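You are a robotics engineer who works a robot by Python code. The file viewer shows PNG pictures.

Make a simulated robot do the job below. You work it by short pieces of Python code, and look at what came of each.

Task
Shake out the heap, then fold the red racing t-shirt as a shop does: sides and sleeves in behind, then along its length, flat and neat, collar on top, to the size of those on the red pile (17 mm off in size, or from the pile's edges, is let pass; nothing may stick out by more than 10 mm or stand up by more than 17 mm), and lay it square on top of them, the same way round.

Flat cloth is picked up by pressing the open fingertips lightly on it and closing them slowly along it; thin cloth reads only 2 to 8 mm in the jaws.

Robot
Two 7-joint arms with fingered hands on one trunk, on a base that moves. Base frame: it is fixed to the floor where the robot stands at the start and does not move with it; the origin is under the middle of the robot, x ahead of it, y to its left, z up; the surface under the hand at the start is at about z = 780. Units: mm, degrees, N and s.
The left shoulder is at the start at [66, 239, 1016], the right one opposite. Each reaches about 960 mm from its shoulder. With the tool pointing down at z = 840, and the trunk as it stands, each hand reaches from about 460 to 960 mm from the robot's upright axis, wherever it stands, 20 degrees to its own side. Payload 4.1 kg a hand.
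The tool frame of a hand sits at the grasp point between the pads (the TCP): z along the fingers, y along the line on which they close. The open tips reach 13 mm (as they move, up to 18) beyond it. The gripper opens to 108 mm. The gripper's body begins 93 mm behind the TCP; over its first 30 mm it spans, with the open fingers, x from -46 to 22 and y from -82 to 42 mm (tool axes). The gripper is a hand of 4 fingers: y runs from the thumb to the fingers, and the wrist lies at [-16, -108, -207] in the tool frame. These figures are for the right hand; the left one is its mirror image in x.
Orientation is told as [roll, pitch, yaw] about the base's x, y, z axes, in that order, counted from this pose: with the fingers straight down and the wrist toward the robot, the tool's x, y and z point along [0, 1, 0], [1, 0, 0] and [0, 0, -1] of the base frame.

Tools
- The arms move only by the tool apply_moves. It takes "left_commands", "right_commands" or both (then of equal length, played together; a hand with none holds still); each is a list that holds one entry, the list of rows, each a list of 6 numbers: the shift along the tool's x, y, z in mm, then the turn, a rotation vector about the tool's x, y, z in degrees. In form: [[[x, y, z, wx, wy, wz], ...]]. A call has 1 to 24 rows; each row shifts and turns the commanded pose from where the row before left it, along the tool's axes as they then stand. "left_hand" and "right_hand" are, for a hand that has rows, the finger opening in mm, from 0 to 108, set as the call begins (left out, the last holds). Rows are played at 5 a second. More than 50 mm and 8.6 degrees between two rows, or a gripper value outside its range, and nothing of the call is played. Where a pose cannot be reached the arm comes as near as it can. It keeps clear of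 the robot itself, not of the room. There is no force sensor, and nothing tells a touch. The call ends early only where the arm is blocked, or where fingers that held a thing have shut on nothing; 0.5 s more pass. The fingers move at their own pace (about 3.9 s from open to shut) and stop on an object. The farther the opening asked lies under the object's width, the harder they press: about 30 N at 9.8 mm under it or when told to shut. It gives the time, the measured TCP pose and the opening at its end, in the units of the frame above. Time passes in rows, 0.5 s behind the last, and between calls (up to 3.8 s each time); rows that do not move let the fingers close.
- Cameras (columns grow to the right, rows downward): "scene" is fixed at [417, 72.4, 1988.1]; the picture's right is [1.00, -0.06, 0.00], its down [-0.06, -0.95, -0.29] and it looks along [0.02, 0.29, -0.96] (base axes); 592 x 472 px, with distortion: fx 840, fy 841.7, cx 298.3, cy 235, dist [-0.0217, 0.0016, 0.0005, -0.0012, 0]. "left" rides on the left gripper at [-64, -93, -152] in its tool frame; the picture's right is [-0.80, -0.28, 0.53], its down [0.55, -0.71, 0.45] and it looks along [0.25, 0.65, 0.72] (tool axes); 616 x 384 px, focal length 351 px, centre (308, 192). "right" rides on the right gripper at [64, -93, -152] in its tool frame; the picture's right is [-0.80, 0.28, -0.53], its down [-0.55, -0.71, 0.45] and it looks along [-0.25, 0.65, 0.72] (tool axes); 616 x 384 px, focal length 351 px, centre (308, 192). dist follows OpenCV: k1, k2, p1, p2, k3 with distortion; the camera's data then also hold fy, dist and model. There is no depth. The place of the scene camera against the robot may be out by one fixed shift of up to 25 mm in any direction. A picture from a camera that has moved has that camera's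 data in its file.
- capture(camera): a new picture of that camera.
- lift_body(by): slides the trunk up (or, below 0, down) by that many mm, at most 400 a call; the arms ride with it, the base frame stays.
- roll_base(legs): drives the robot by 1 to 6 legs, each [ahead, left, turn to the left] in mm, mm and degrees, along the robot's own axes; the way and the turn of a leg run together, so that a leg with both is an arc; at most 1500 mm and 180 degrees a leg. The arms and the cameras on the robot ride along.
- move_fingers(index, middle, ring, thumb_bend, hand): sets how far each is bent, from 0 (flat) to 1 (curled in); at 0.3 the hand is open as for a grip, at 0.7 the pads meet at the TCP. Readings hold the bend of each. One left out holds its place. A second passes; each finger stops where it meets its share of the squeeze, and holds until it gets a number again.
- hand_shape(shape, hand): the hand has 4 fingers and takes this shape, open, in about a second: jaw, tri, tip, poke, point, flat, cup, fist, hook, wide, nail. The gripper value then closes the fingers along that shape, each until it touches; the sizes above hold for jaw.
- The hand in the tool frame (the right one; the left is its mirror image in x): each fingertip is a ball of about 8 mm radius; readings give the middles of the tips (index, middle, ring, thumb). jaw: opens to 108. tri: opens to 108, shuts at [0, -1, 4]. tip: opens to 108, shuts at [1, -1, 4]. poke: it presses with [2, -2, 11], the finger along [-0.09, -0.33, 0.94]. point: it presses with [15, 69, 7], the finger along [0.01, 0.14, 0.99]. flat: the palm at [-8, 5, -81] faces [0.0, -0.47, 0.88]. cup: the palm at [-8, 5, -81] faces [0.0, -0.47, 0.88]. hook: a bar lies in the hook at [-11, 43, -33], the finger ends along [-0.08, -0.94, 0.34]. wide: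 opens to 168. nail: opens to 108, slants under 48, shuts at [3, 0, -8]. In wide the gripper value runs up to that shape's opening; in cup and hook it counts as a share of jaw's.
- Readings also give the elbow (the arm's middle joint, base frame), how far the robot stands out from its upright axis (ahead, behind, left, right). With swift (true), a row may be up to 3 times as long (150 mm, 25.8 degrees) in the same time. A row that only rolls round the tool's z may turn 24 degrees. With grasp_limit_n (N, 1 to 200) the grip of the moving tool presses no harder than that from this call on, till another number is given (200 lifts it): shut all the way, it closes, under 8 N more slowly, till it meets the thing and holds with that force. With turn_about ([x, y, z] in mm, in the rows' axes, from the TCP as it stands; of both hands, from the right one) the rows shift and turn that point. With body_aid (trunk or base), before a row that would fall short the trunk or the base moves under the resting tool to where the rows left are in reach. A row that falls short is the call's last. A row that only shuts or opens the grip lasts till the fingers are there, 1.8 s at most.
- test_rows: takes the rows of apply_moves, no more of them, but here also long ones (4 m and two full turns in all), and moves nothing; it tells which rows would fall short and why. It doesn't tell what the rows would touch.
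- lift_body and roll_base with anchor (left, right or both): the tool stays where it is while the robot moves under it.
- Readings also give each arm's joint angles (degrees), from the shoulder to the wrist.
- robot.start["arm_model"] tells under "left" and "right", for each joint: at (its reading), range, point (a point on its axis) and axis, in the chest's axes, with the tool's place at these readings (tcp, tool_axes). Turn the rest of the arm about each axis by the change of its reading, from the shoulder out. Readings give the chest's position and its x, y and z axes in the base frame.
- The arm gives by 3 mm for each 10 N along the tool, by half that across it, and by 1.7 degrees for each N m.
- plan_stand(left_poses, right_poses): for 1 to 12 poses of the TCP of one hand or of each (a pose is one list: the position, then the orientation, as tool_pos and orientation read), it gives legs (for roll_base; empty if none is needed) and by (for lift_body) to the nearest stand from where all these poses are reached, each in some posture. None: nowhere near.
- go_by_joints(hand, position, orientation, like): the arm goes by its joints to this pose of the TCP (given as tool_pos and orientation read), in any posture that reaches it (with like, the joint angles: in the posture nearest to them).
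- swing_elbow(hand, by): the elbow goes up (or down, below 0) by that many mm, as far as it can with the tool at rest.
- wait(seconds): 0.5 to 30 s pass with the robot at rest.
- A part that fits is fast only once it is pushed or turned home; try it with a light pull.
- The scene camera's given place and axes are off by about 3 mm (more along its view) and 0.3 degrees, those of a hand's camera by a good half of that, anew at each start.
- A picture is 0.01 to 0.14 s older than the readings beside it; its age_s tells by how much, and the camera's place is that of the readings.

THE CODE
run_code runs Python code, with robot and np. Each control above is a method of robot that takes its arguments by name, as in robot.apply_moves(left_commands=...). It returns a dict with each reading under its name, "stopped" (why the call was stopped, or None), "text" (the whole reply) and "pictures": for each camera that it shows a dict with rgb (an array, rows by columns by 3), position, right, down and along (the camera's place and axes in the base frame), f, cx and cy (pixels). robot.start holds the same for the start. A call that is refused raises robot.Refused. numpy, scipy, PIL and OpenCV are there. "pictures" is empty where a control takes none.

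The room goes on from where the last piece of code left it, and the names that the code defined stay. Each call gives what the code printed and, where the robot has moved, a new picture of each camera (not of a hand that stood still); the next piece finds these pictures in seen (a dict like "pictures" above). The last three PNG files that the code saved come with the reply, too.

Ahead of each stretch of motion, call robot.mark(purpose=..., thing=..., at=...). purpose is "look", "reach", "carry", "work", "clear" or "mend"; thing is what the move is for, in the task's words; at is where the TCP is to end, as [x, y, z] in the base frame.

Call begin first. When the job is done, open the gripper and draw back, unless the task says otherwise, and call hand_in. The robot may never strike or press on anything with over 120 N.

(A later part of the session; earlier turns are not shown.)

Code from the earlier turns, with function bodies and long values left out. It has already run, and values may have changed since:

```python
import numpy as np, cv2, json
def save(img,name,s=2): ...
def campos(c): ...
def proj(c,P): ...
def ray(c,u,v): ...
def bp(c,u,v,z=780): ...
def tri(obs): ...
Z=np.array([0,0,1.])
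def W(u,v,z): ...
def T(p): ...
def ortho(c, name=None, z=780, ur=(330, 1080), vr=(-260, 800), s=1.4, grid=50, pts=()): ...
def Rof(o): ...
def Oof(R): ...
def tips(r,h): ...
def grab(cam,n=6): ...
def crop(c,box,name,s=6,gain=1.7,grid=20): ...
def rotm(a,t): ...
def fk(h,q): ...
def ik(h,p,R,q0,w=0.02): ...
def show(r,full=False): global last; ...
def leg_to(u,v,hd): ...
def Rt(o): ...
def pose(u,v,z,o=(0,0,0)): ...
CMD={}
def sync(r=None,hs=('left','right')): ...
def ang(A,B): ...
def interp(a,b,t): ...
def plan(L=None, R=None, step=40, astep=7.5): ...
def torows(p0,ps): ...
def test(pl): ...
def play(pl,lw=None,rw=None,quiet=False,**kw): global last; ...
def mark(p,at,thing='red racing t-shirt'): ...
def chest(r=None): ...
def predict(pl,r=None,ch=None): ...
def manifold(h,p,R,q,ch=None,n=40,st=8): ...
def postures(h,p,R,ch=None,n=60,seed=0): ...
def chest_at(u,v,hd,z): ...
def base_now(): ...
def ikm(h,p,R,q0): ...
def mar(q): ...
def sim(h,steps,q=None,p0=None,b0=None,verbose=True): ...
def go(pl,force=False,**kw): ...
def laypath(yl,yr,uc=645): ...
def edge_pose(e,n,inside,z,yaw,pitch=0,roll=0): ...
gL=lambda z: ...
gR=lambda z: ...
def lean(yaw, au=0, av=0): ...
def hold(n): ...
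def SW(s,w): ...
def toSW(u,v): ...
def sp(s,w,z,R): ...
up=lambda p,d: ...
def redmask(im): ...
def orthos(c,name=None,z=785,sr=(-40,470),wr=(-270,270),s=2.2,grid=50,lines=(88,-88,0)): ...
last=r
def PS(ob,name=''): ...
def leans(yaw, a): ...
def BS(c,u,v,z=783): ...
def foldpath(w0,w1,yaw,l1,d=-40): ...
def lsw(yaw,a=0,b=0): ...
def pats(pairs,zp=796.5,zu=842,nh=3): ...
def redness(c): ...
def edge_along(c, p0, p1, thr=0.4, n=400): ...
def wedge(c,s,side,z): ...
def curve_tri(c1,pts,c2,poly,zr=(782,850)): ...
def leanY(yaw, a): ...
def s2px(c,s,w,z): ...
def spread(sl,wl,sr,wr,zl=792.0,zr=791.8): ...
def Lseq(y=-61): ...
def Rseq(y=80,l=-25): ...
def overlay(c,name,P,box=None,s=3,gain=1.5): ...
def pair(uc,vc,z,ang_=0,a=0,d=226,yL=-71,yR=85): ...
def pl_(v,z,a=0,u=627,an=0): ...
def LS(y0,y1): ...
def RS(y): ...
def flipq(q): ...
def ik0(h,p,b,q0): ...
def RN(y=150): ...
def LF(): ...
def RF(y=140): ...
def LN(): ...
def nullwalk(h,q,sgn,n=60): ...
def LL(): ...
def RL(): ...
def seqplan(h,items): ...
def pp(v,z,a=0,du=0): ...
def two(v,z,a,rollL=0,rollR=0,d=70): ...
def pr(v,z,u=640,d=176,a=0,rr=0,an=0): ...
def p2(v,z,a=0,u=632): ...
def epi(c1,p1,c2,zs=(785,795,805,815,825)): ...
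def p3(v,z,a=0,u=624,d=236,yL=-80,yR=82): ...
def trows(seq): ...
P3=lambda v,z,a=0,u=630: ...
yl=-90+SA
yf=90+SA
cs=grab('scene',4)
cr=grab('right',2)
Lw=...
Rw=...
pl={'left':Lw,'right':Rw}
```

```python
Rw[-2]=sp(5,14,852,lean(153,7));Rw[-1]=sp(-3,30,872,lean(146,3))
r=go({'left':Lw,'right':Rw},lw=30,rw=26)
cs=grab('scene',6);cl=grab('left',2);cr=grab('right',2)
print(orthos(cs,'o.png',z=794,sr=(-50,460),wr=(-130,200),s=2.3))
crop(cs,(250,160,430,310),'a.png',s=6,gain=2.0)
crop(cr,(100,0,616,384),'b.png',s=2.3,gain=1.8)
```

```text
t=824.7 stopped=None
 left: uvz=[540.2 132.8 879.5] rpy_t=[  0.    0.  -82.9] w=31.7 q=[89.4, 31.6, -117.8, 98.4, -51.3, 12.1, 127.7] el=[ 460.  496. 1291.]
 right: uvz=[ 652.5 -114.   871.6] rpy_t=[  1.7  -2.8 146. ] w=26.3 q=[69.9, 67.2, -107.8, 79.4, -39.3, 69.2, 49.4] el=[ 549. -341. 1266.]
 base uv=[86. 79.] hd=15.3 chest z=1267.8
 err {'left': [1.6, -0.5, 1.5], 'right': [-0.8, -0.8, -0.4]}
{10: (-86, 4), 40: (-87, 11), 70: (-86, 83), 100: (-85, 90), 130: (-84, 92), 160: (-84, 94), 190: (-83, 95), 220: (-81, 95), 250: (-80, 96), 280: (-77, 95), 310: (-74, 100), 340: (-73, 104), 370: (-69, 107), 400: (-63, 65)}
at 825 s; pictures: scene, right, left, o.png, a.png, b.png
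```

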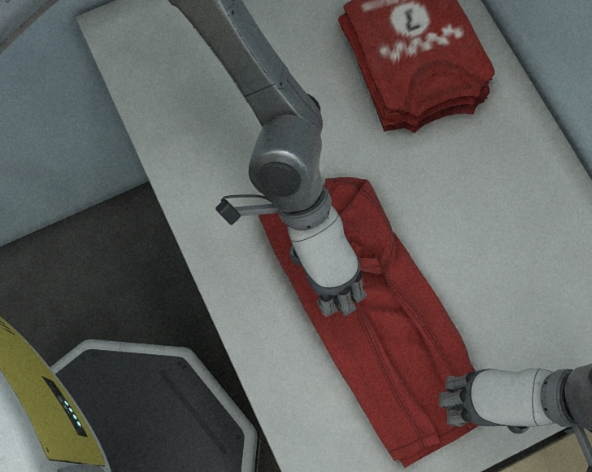

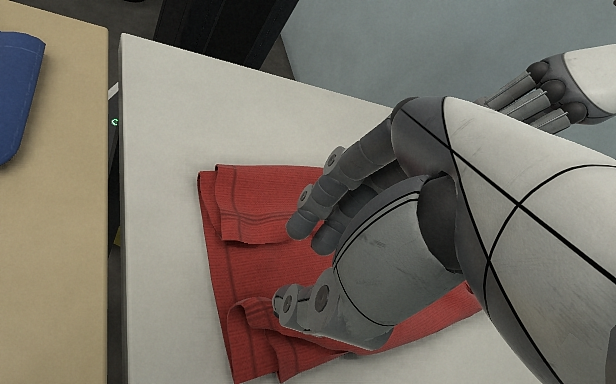

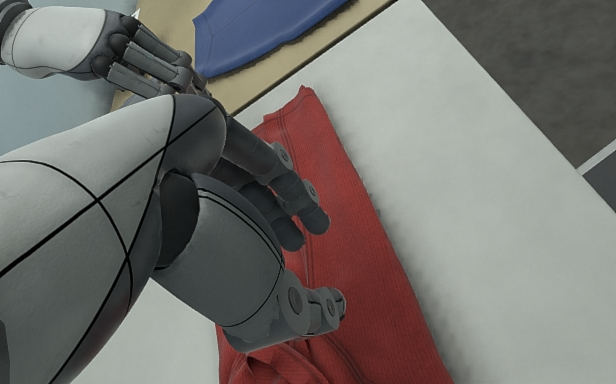

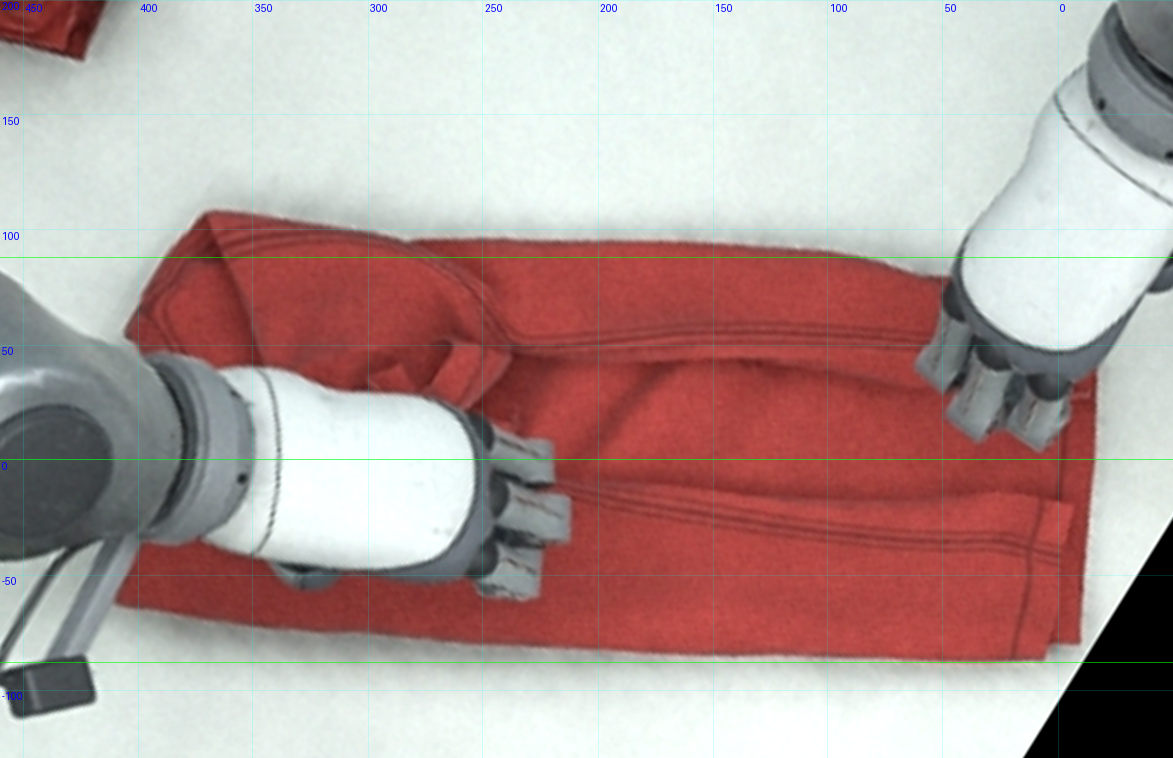

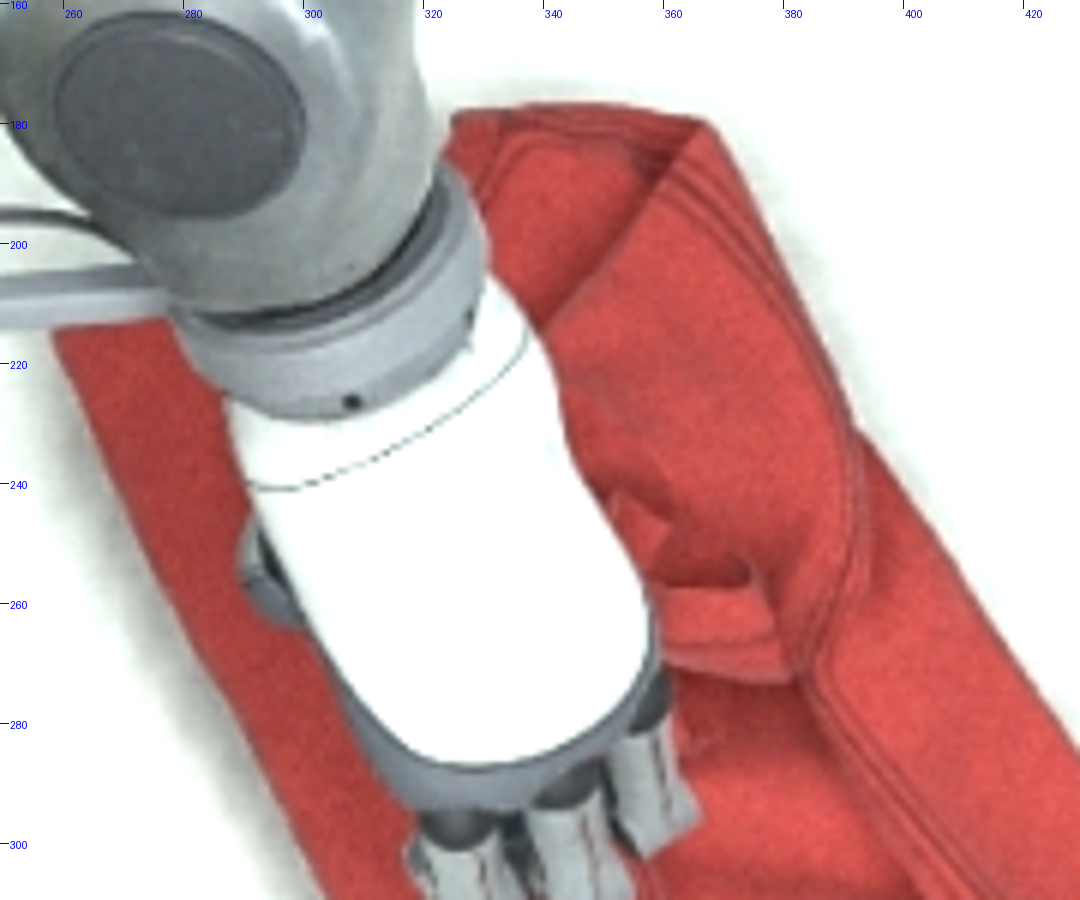

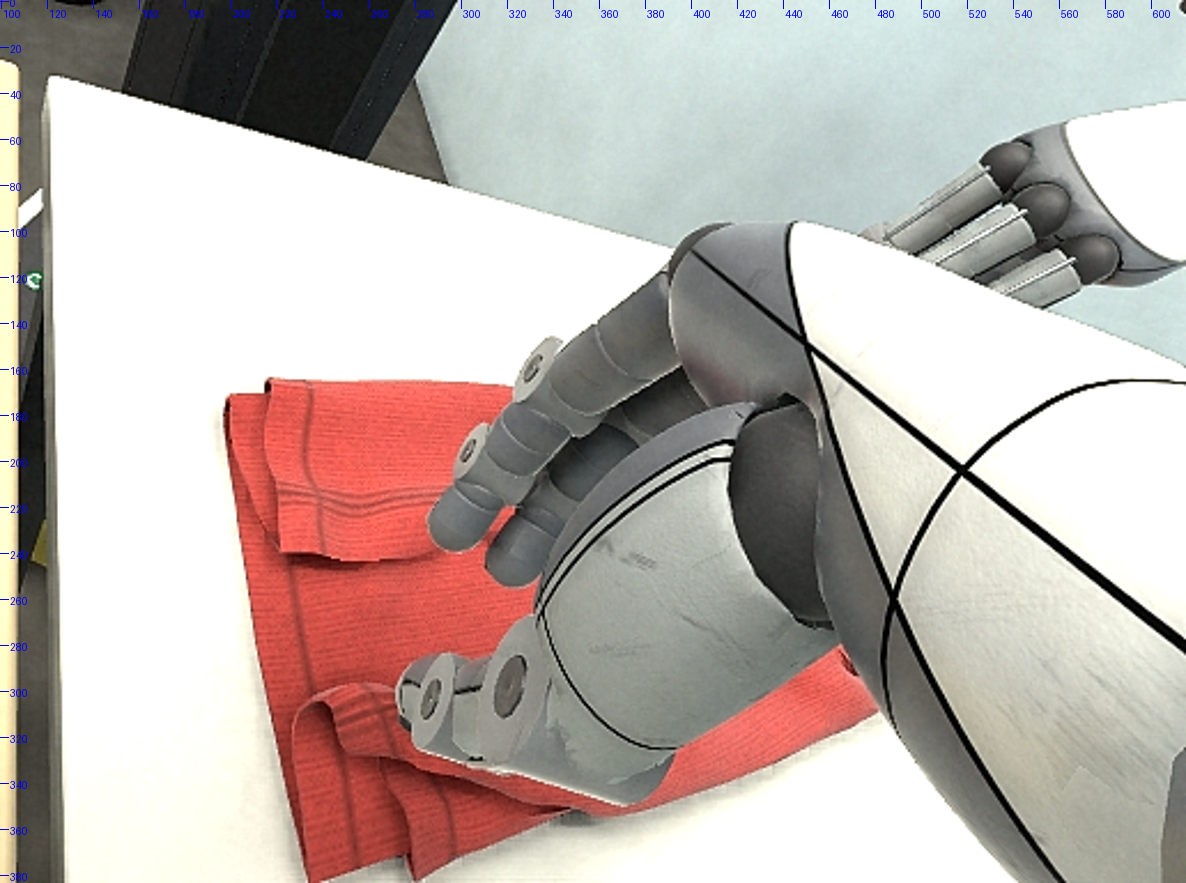

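```python
crop(cl,(200,300,400,384),'a.png',s=6,gain=2.3)
for p in [(232,365),(270,345),(300,360),(320,380),(250,380),(300,338)]:
    print(p,[BS(cl,*p,z).tolist() for z in (805,815,825)])
for p in [(199,171),(217,164),(234,383),(279,381),(228,310),(245,297),(245,325),(267,328),(220,239)]:
    print(p,[BS(cr,*p,z).tolist() for z in (786,795,805)])
```

```text
(232, 365) [[248.0, 71.0], [253.0, 63.0], [257.0, 55.0]]
(270, 345) [[249.0, 33.0], [253.0, 26.0], [258.0, 20.0]]
(300, 360) [[269.0, 11.0], [272.0, 6.0], [276.0, -0.0]]
(320, 380) [[286.0, 0.0], [289.0, -5.0], [292.0, -10.0]]
(250, 380) [[265.0, 57.0], [269.0, 49.0], [272.0, 41.0]]
(300, 338) [[255.0, 7.0], [259.0, 1.0], [263.0, -4.0]]
(199, 171) [[-7.0, -85.0], [-11.0, -79.0], [-16.0, -72.0]]
(217, 164) [[10.0, -92.0], [5.0, -86.0], [-0.0, -79.0]]
(234, 383) [[-20.0, 72.0], [-23.0, 72.0], [-27.0, 71.0]]
(279, 381) [[10.0, 81.0], [6.0, 81.0], [0.0, 80.0]]
(228, 310) [[-12.0, 28.0], [-16.0, 29.0], [-20.0, 31.0]]
(245, 297) [[3.0, 22.0], [-2.0, 24.0], [-7.0, 26.0]]
(245, 325) [[-3.0, 41.0], [-7.0, 41.0], [-12.0, 43.0]]
(267, 328) [[13.0, 47.0], [8.0, 48.0], [2.0, 48.0]]
(220, 239) [[-5.0, -24.0], [-9.0, -21.0], [-14.0, -17.0]]
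at 825 s; pictures: a.png
```

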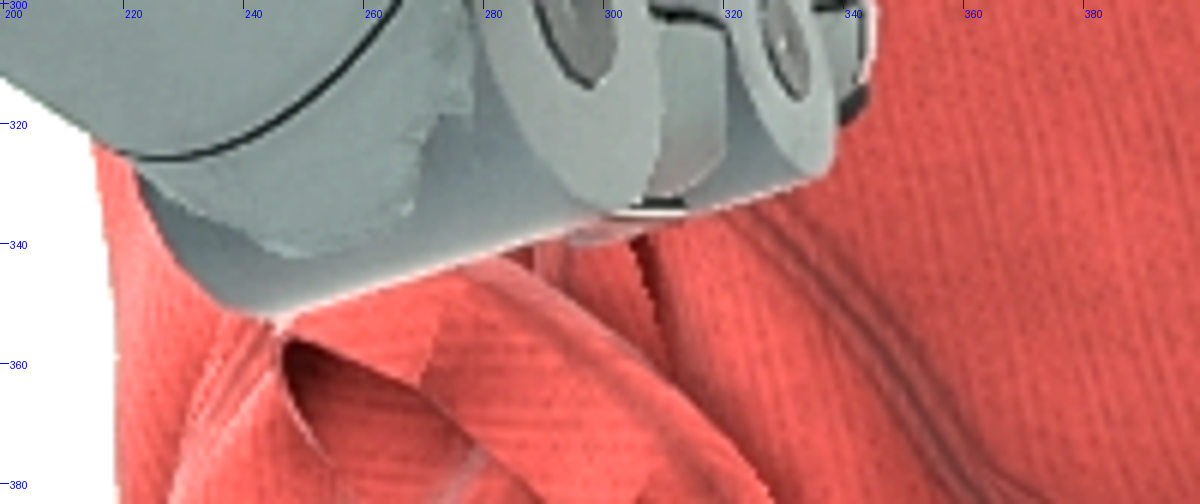

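```python
PS([(cl,247,356),(cs,375.5,255)],'notch')
PS([(cl,269,363),(cs,361,257.5)],'rim kink')
for p in [(228,380),(235,362),(276,376),(310,360),(326,380),(346,357)]:
    print(p);epi(cl,p,cs,zs=(800,810,820,830))
```

```text
notch [257.4  44.2] [637.9 147.  823.6] [[-2.6, 3.8], [-0.5, 2.0]]
rim kink [267.2  26.5] [619.2 154.8 821.5] [[-0.7, 1.1], [-0.1, 0.5]]
(228, 380)
   [675. 149. 800.] [396. 250.]
   [666. 152. 810.] [390. 249.]
   [657. 155. 820.] [384. 247.]
   [648. 158. 830.] [378. 246.]
(235, 362)
   [667. 138. 800.] [394. 258.]
   [658. 141. 810.] [388. 257.]
   [650. 145. 820.] [383. 256.]
   [641. 148. 830.] [377. 254.]
(276, 376)
   [629. 158. 800.] [365. 257.]
   [622. 161. 810.] [360. 256.]
   [615. 163. 820.] [356. 254.]
   [608. 166. 830.] [351. 253.]
(310, 360)
   [599. 156. 800.] [347. 267.]
   [593. 159. 810.] [343. 265.]
   [587. 161. 820.] [339. 264.]
   [582. 164. 830.] [335. 262.]
(326, 380)
   [589. 171. 800.] [337. 261.]
   [584. 173. 810.] [333. 259.]
   [579. 175. 820.] [329. 258.]
   [573. 177. 830.] [326. 256.]
(346, 357)
   [571. 162. 800.] [328. 271.]
   [567. 164. 810.] [325. 269.]
   [562. 167. 820.] [322. 268.]
   [557. 169. 830.] [318. 266.]
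at 825 s; pictures: none, as the robot has not moved
```

```python
A=sp(297,50,825,lean(-108));B=sp(258,2,820,lean(-108));Pa=sp(278,20,799,lean(-92))
Lp=seqplan('left',[(sp(280,0,868,lean(-96)),32),(up(A,22),28),(A,11),(B,9),(sp(252,-5,838,lean(-104)),12),(up(Pa,42),18),(up(Pa,14),15),(Pa,6),(None,3),(up(Pa,44),18)])
predict({'left':Lp})
mark('work',Pa)
go({'left':Lp},lw=22,quiet=True)
HL=sp(8,-66,836,lean(yl-2.5));HR=sp(2,56,836,lean(yf-2.5))
mark('reach',HL)
pl=plan(L=[sp(225,-5,866,lean(-88)),sp(65,-62,862,lean(-86)),HL],R=[sp(-3,38,872,lean(132)),sp(0,54,860,lean(104)),HR],step=[30,38,28]);predict(pl)
r=go(pl,lw=46,rw=48)
cs=grab('scene',6);cl=grab('left',2);cr=grab('right',2)
print(orthos(cs,'o.png',z=794,sr=(-50,460),wr=(-130,200),s=2.3))
overlay(cl,'a.png',tips(last,'left')-Z*48,box=(220,150,500,384),s=4,gain=2.0)
overlay(cr,'b.png',tips(last,'right')-Z*48,box=(100,150,400,384),s=4)
```

```text
left q [  77.   30. -106.   78.  -43.   33.  101.] elbow [ 451.  502. 1212.] vmax 511.0 zmin 1176.0 err 0.0
left q [  90.   -4. -115.   66.  -43.   17.  133.] elbow [ 491.  267. 1224.] vmax 495.0 zmin 1217.0 err 0.0
right q [  61.   75. -106.   90.  -28.   31.   77.] elbow [ 513. -392. 1253.] vmax -349.0 zmin 1253.0 err 0.0
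t=835.1 stopped=None
 left: uvz=[ 558.4 -112.2  837.5] rpy_t=[  0.    0.1 -85.9] w=43.9 q=[88.2, -3.8, -112.4, 65.6, -50.2, 19.0, 137.8] el=[ 487.  274. 1218.]
 right: uvz=[ 677.4 -105.8  835.4] rpy_t=[ 0.2 -0.1 93.8] w=47.2 q=[60.3, 74.9, -104.4, 90.7, -28.7, 31.3, 77.9] el=[ 506. -392. 1254.]
 base uv=[86. 79.] hd=15.3 chest z=1268.1
 err {'left': [1.8, 1.0, 1.5], 'right': [-1.1, -0.4, -0.6]}
{10: (-86, 61), 40: (-87, 48), 70: (-86, 80), 100: (-85, 90), 130: (-84, 92), 160: (-84, -48), 190: (-83, -3), 220: (-80, 13), 250: (-79, 11), 280: (-77, 10), 310: (-74, 99), 340: (-72, 104), 370: (-69, 107), 400: (-63, -23)}
at 835 s; pictures: scene, right, left, o.png, a.png, b.png
```

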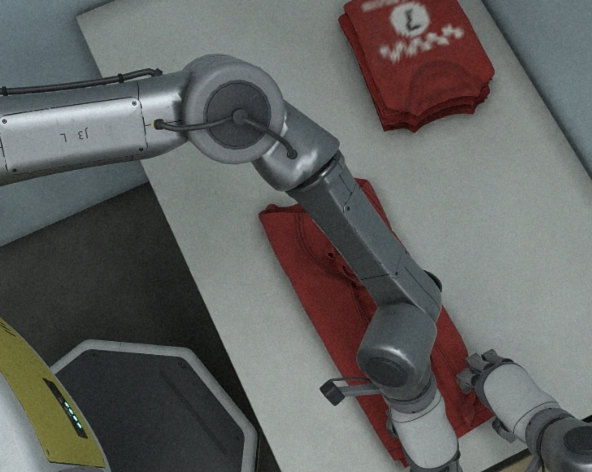

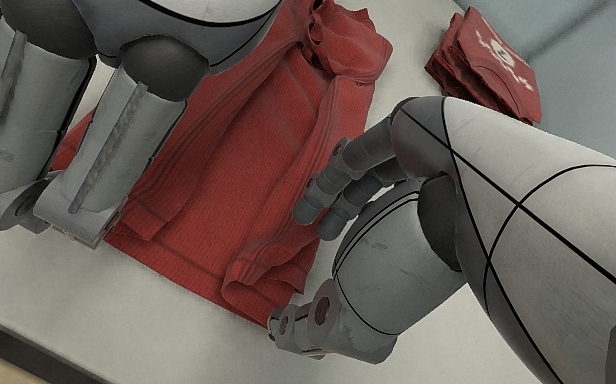

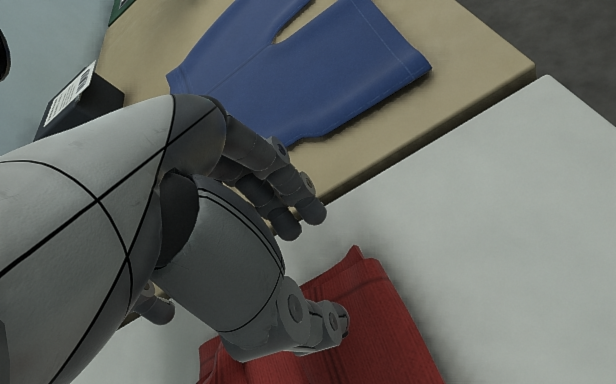

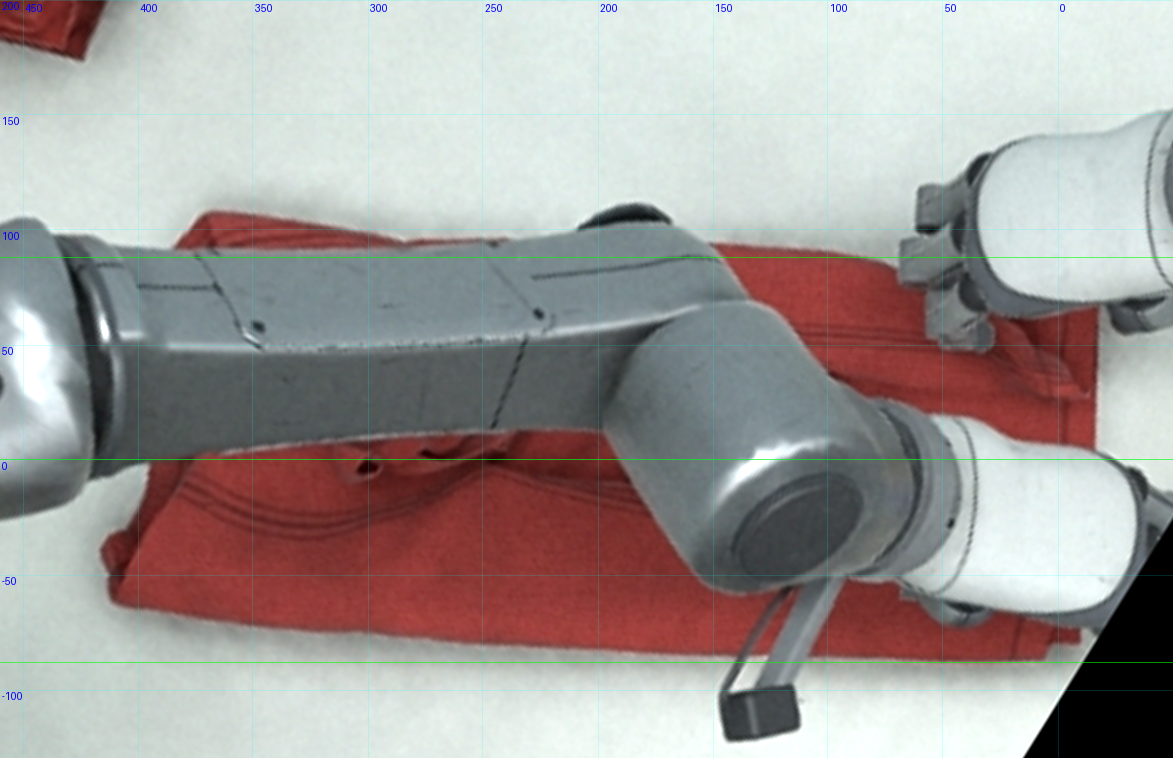

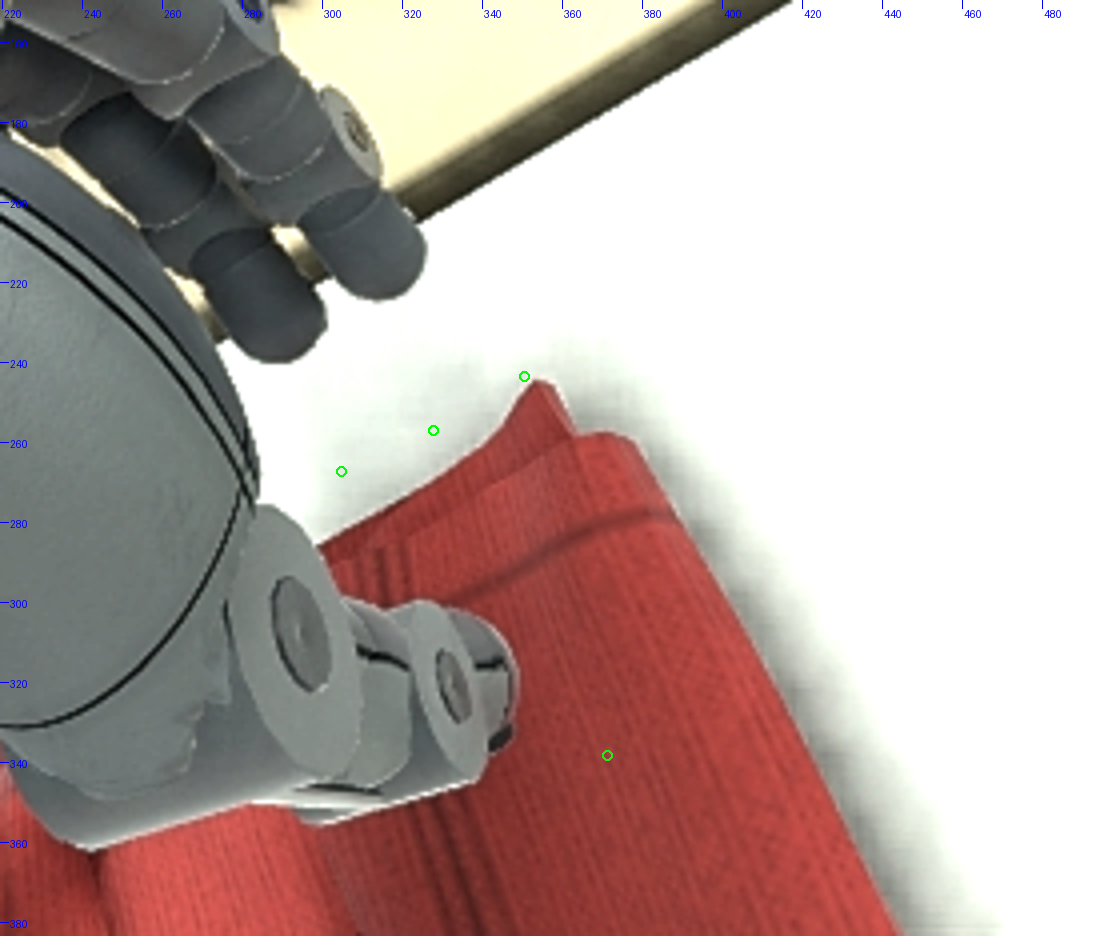

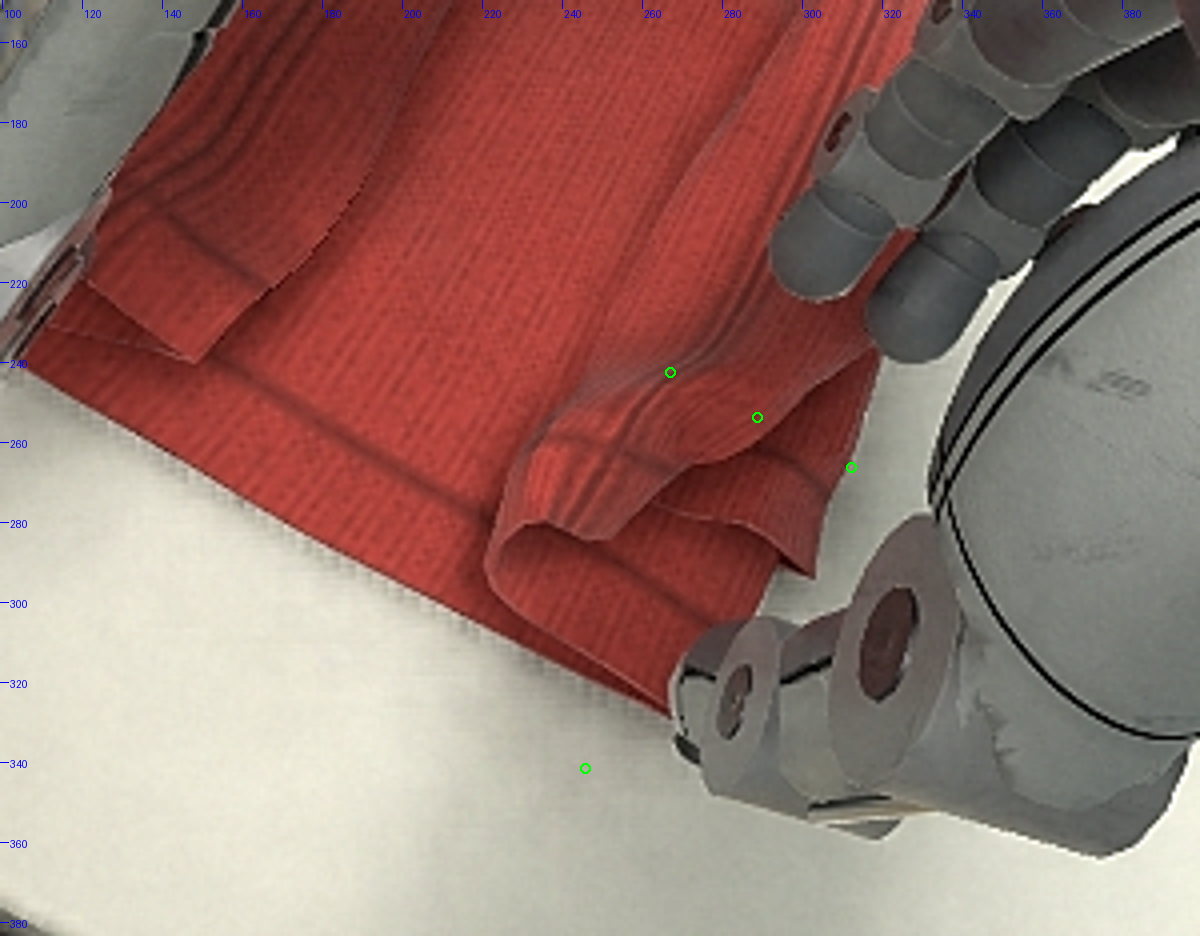

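```python
SO=np.array(SW(0,-3));SA=3.7;yl=-90+SA;yf=90+SA
for c,p in [(cl,(353,244)),(cl,(377,259)),(cl,(300,285)),(cr,(303,293)),(cr,(267,328)),(cr,(110,242)),(cr,(190,285))]: print(p,BS(c,*p,786),BS(c,*p,794))
PL=sp(21,-64,792.4,leans(yl,1));PR=sp(23,57,792.5,leans(yf,-4))
mark('reach',PR)
r=go(plan(L=[up(PL,26),up(PL,12),PL],R=[up(PR,26),up(PR,12),PR],step=[12,14,4]),lw=54,rw=58,quiet=True)
r=play(hold(10),lw=0,rw=0,quiet=True)
Lw=[sp(20,-64,806,leans(yl,0)),sp(20,-65,832,leans(yl,0))];Rw=[sp(22,57,806,leans(yf,-3)),sp(21,58,832,leans(yf,0))]
mark('work',Rw[-1])
r=go(plan(L=Lw,R=Rw,step=[7,11]))
cs=grab('scene',4);cl=grab('left',2);cr=grab('right',2)
print(orthos(cs,'o.png',z=794,sr=(-50,460),wr=(-130,200),s=2.3))
crop(cr,(0,0,440,384),'b.png',s=2.6,gain=1.7)
crop(cl,(100,150,466,384),'c.png',s=3,gain=2.1)
```

```text
(353, 244) [-23. -71.] [-18. -74.]
(377, 259) [ -5. -82.] [ -1. -84.]
(300, 285) [-17. -24.] [-13. -28.]
(303, 293) [16. 86.] [12. 82.]
(267, 328) [-16.  70.] [-19.  67.]
(110, 242) [-16. -30.] [-19. -30.]
(190, 285) [-16.  17.] [-19.  16.]
t=843.5 stopped=None
 left: uvz=[556.4 -97.  833.6] rpy_t=[ -0.3   0.1 -86.5] w=0.0 q=[80.7, -0.5, -101.6, 65.6, -69.8, 27.5, 145.3] el=[ 482.  305. 1181.]
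 right: uvz=[675.5 -90.3 832.1] rpy_t=[ 0.3 -0.1 93.4] w=0.0 q=[61.2, 73.6, -105.2, 91.3, -29.1, 29.6, 79.8] el=[ 513. -385. 1251.]
 base uv=[86. 79.] hd=15.3 chest z=1267.2
 err {'left': [2.4, 1.3, 1.6], 'right': [-1.2, -1.0, 0.1]}
{10: (9, 60), 40: (-88, 50), 70: (-87, 72), 100: (-88, 86), 130: (-64, 86), 160: (-88, -61), 190: (-87, -38), 220: (-85, 12), 250: (-82, 8), 280: (-80, 93), 310: (-78, 98), 340: (-74, 101), 370: (-69, -24)}
at 844 s; pictures: scene, right, left, o.png, b.png, c.png
```

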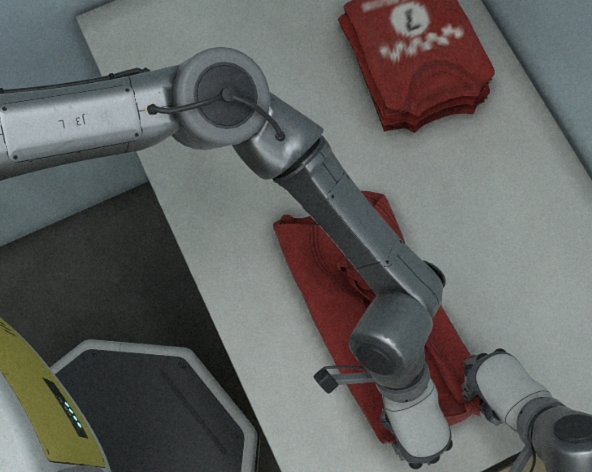

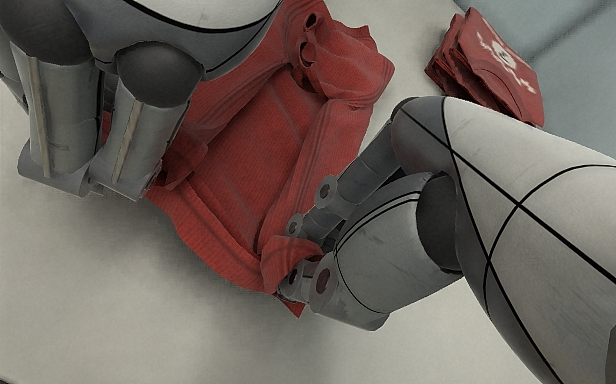

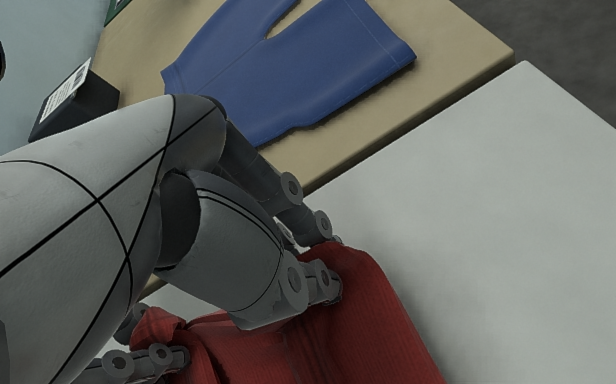

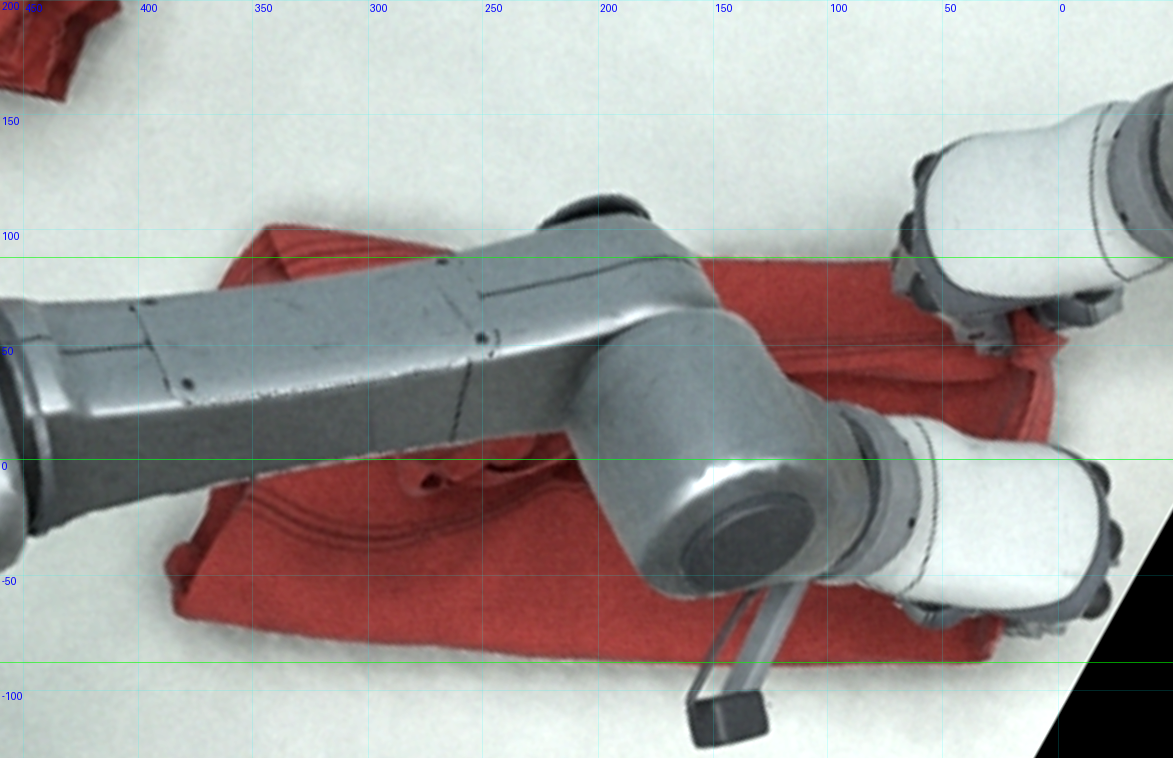

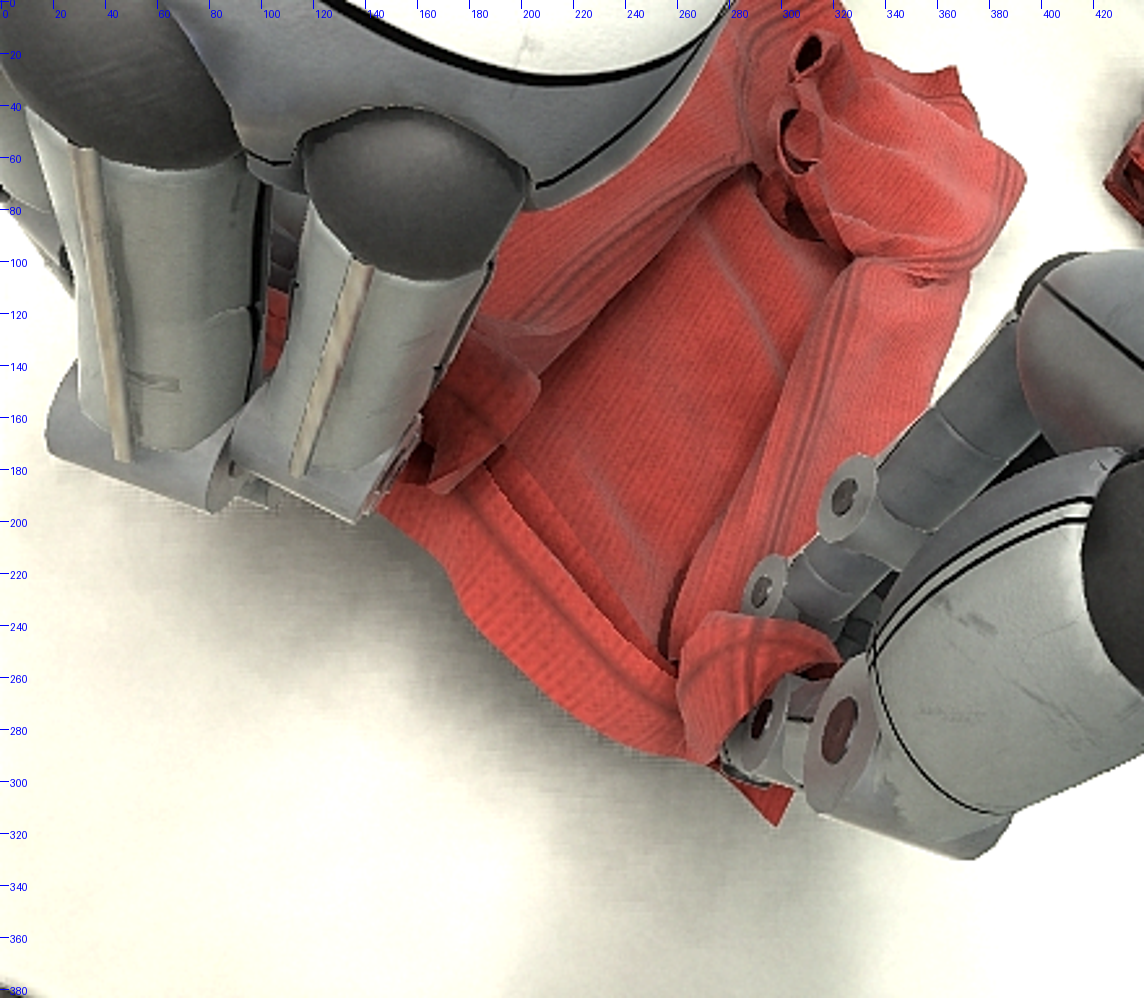

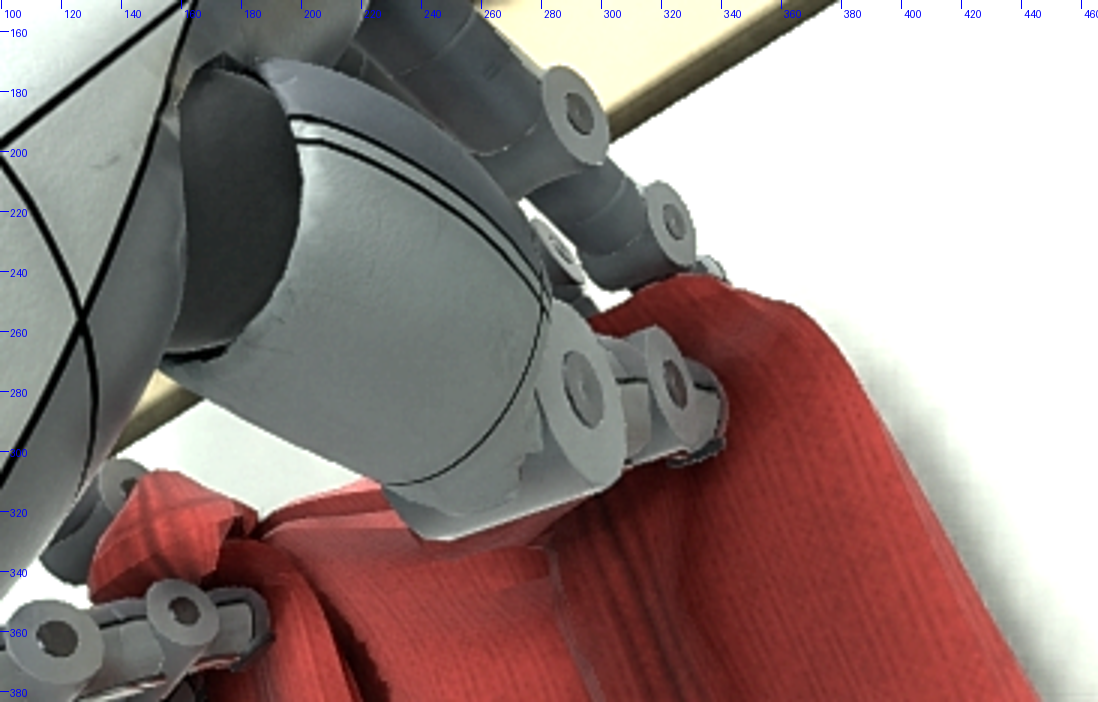

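```python
S=[(38,862,0),(68,893,1),(112,913,3),(160,919,6),(209,906,9),(246,880,12),(266,854,15)]
Lw=[];Rw=[]
for s,z,l in S:
    f=(s-21)/265
    Lw.append(sp(s+3*f,-65+8*f,z,leans(yl-3*f,l)));Rw.append(sp(s-3*f,58+8*f,z,leans(yf-3*f,l)))
pl=plan(L=Lw,R=Rw,step=[19,22,24,24,25,22,14]);predict(pl)
mark('work',Rw[-1])
r=go(pl)
cs=grab('scene',4);cl=grab('left',2);cr=grab('right',2)
print(orthos(cs,'a.png',z=797,sr=(80,480),wr=(-150,200),s=3))
crop(cr,(0,0,440,384),'b.png',s=2.6,gain=1.7)
crop(cl,(100,100,520,384),'c.png',s=2.8,gain=2.1)
```

```text
left q [ 56.  38. -84.  90. -59.  34. 104.] elbow [ 367.  566. 1118.] vmax 566.0 zmin 1118.0 err 0.0
right q [  95.   36. -132.   86.  -38.   17.  129.] elbow [ 619. -118. 1325.] vmax -118.0 zmin 1258.0 err 0.0
t=848.7 stopped=None
 left: uvz=[547.4 151.4 855.3] rpy_t=[  0.8 -15.1 -88.9] w=0.0 q=[57.4, 38.5, -85.2, 90.5, -59.0, 33.2, 105.4] el=[ 368.  570. 1122.]
 right: uvz=[667.7 152.7 854.2] rpy_t=[-0.9 14.9 90.8] w=0.0 q=[95.7, 36.1, -134.2, 87.6, -34.9, 15.0, 126.6] el=[ 615. -115. 1334.]
 base uv=[86. 79.] hd=15.3 chest z=1266.7
 err {'left': [2.1, 0.9, 1.3], 'right': [-0.7, -0.2, 0.2]}
{160: (-34, 88), 190: (-87, 91), 220: (-86, 92), 250: (-82, 96), 280: (-80, 72), 310: (-78, 64), 340: (-75, 76), 370: (-70, 64)}
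at 849 s; pictures: scene, right, left, a.png, b.png, c.png
```

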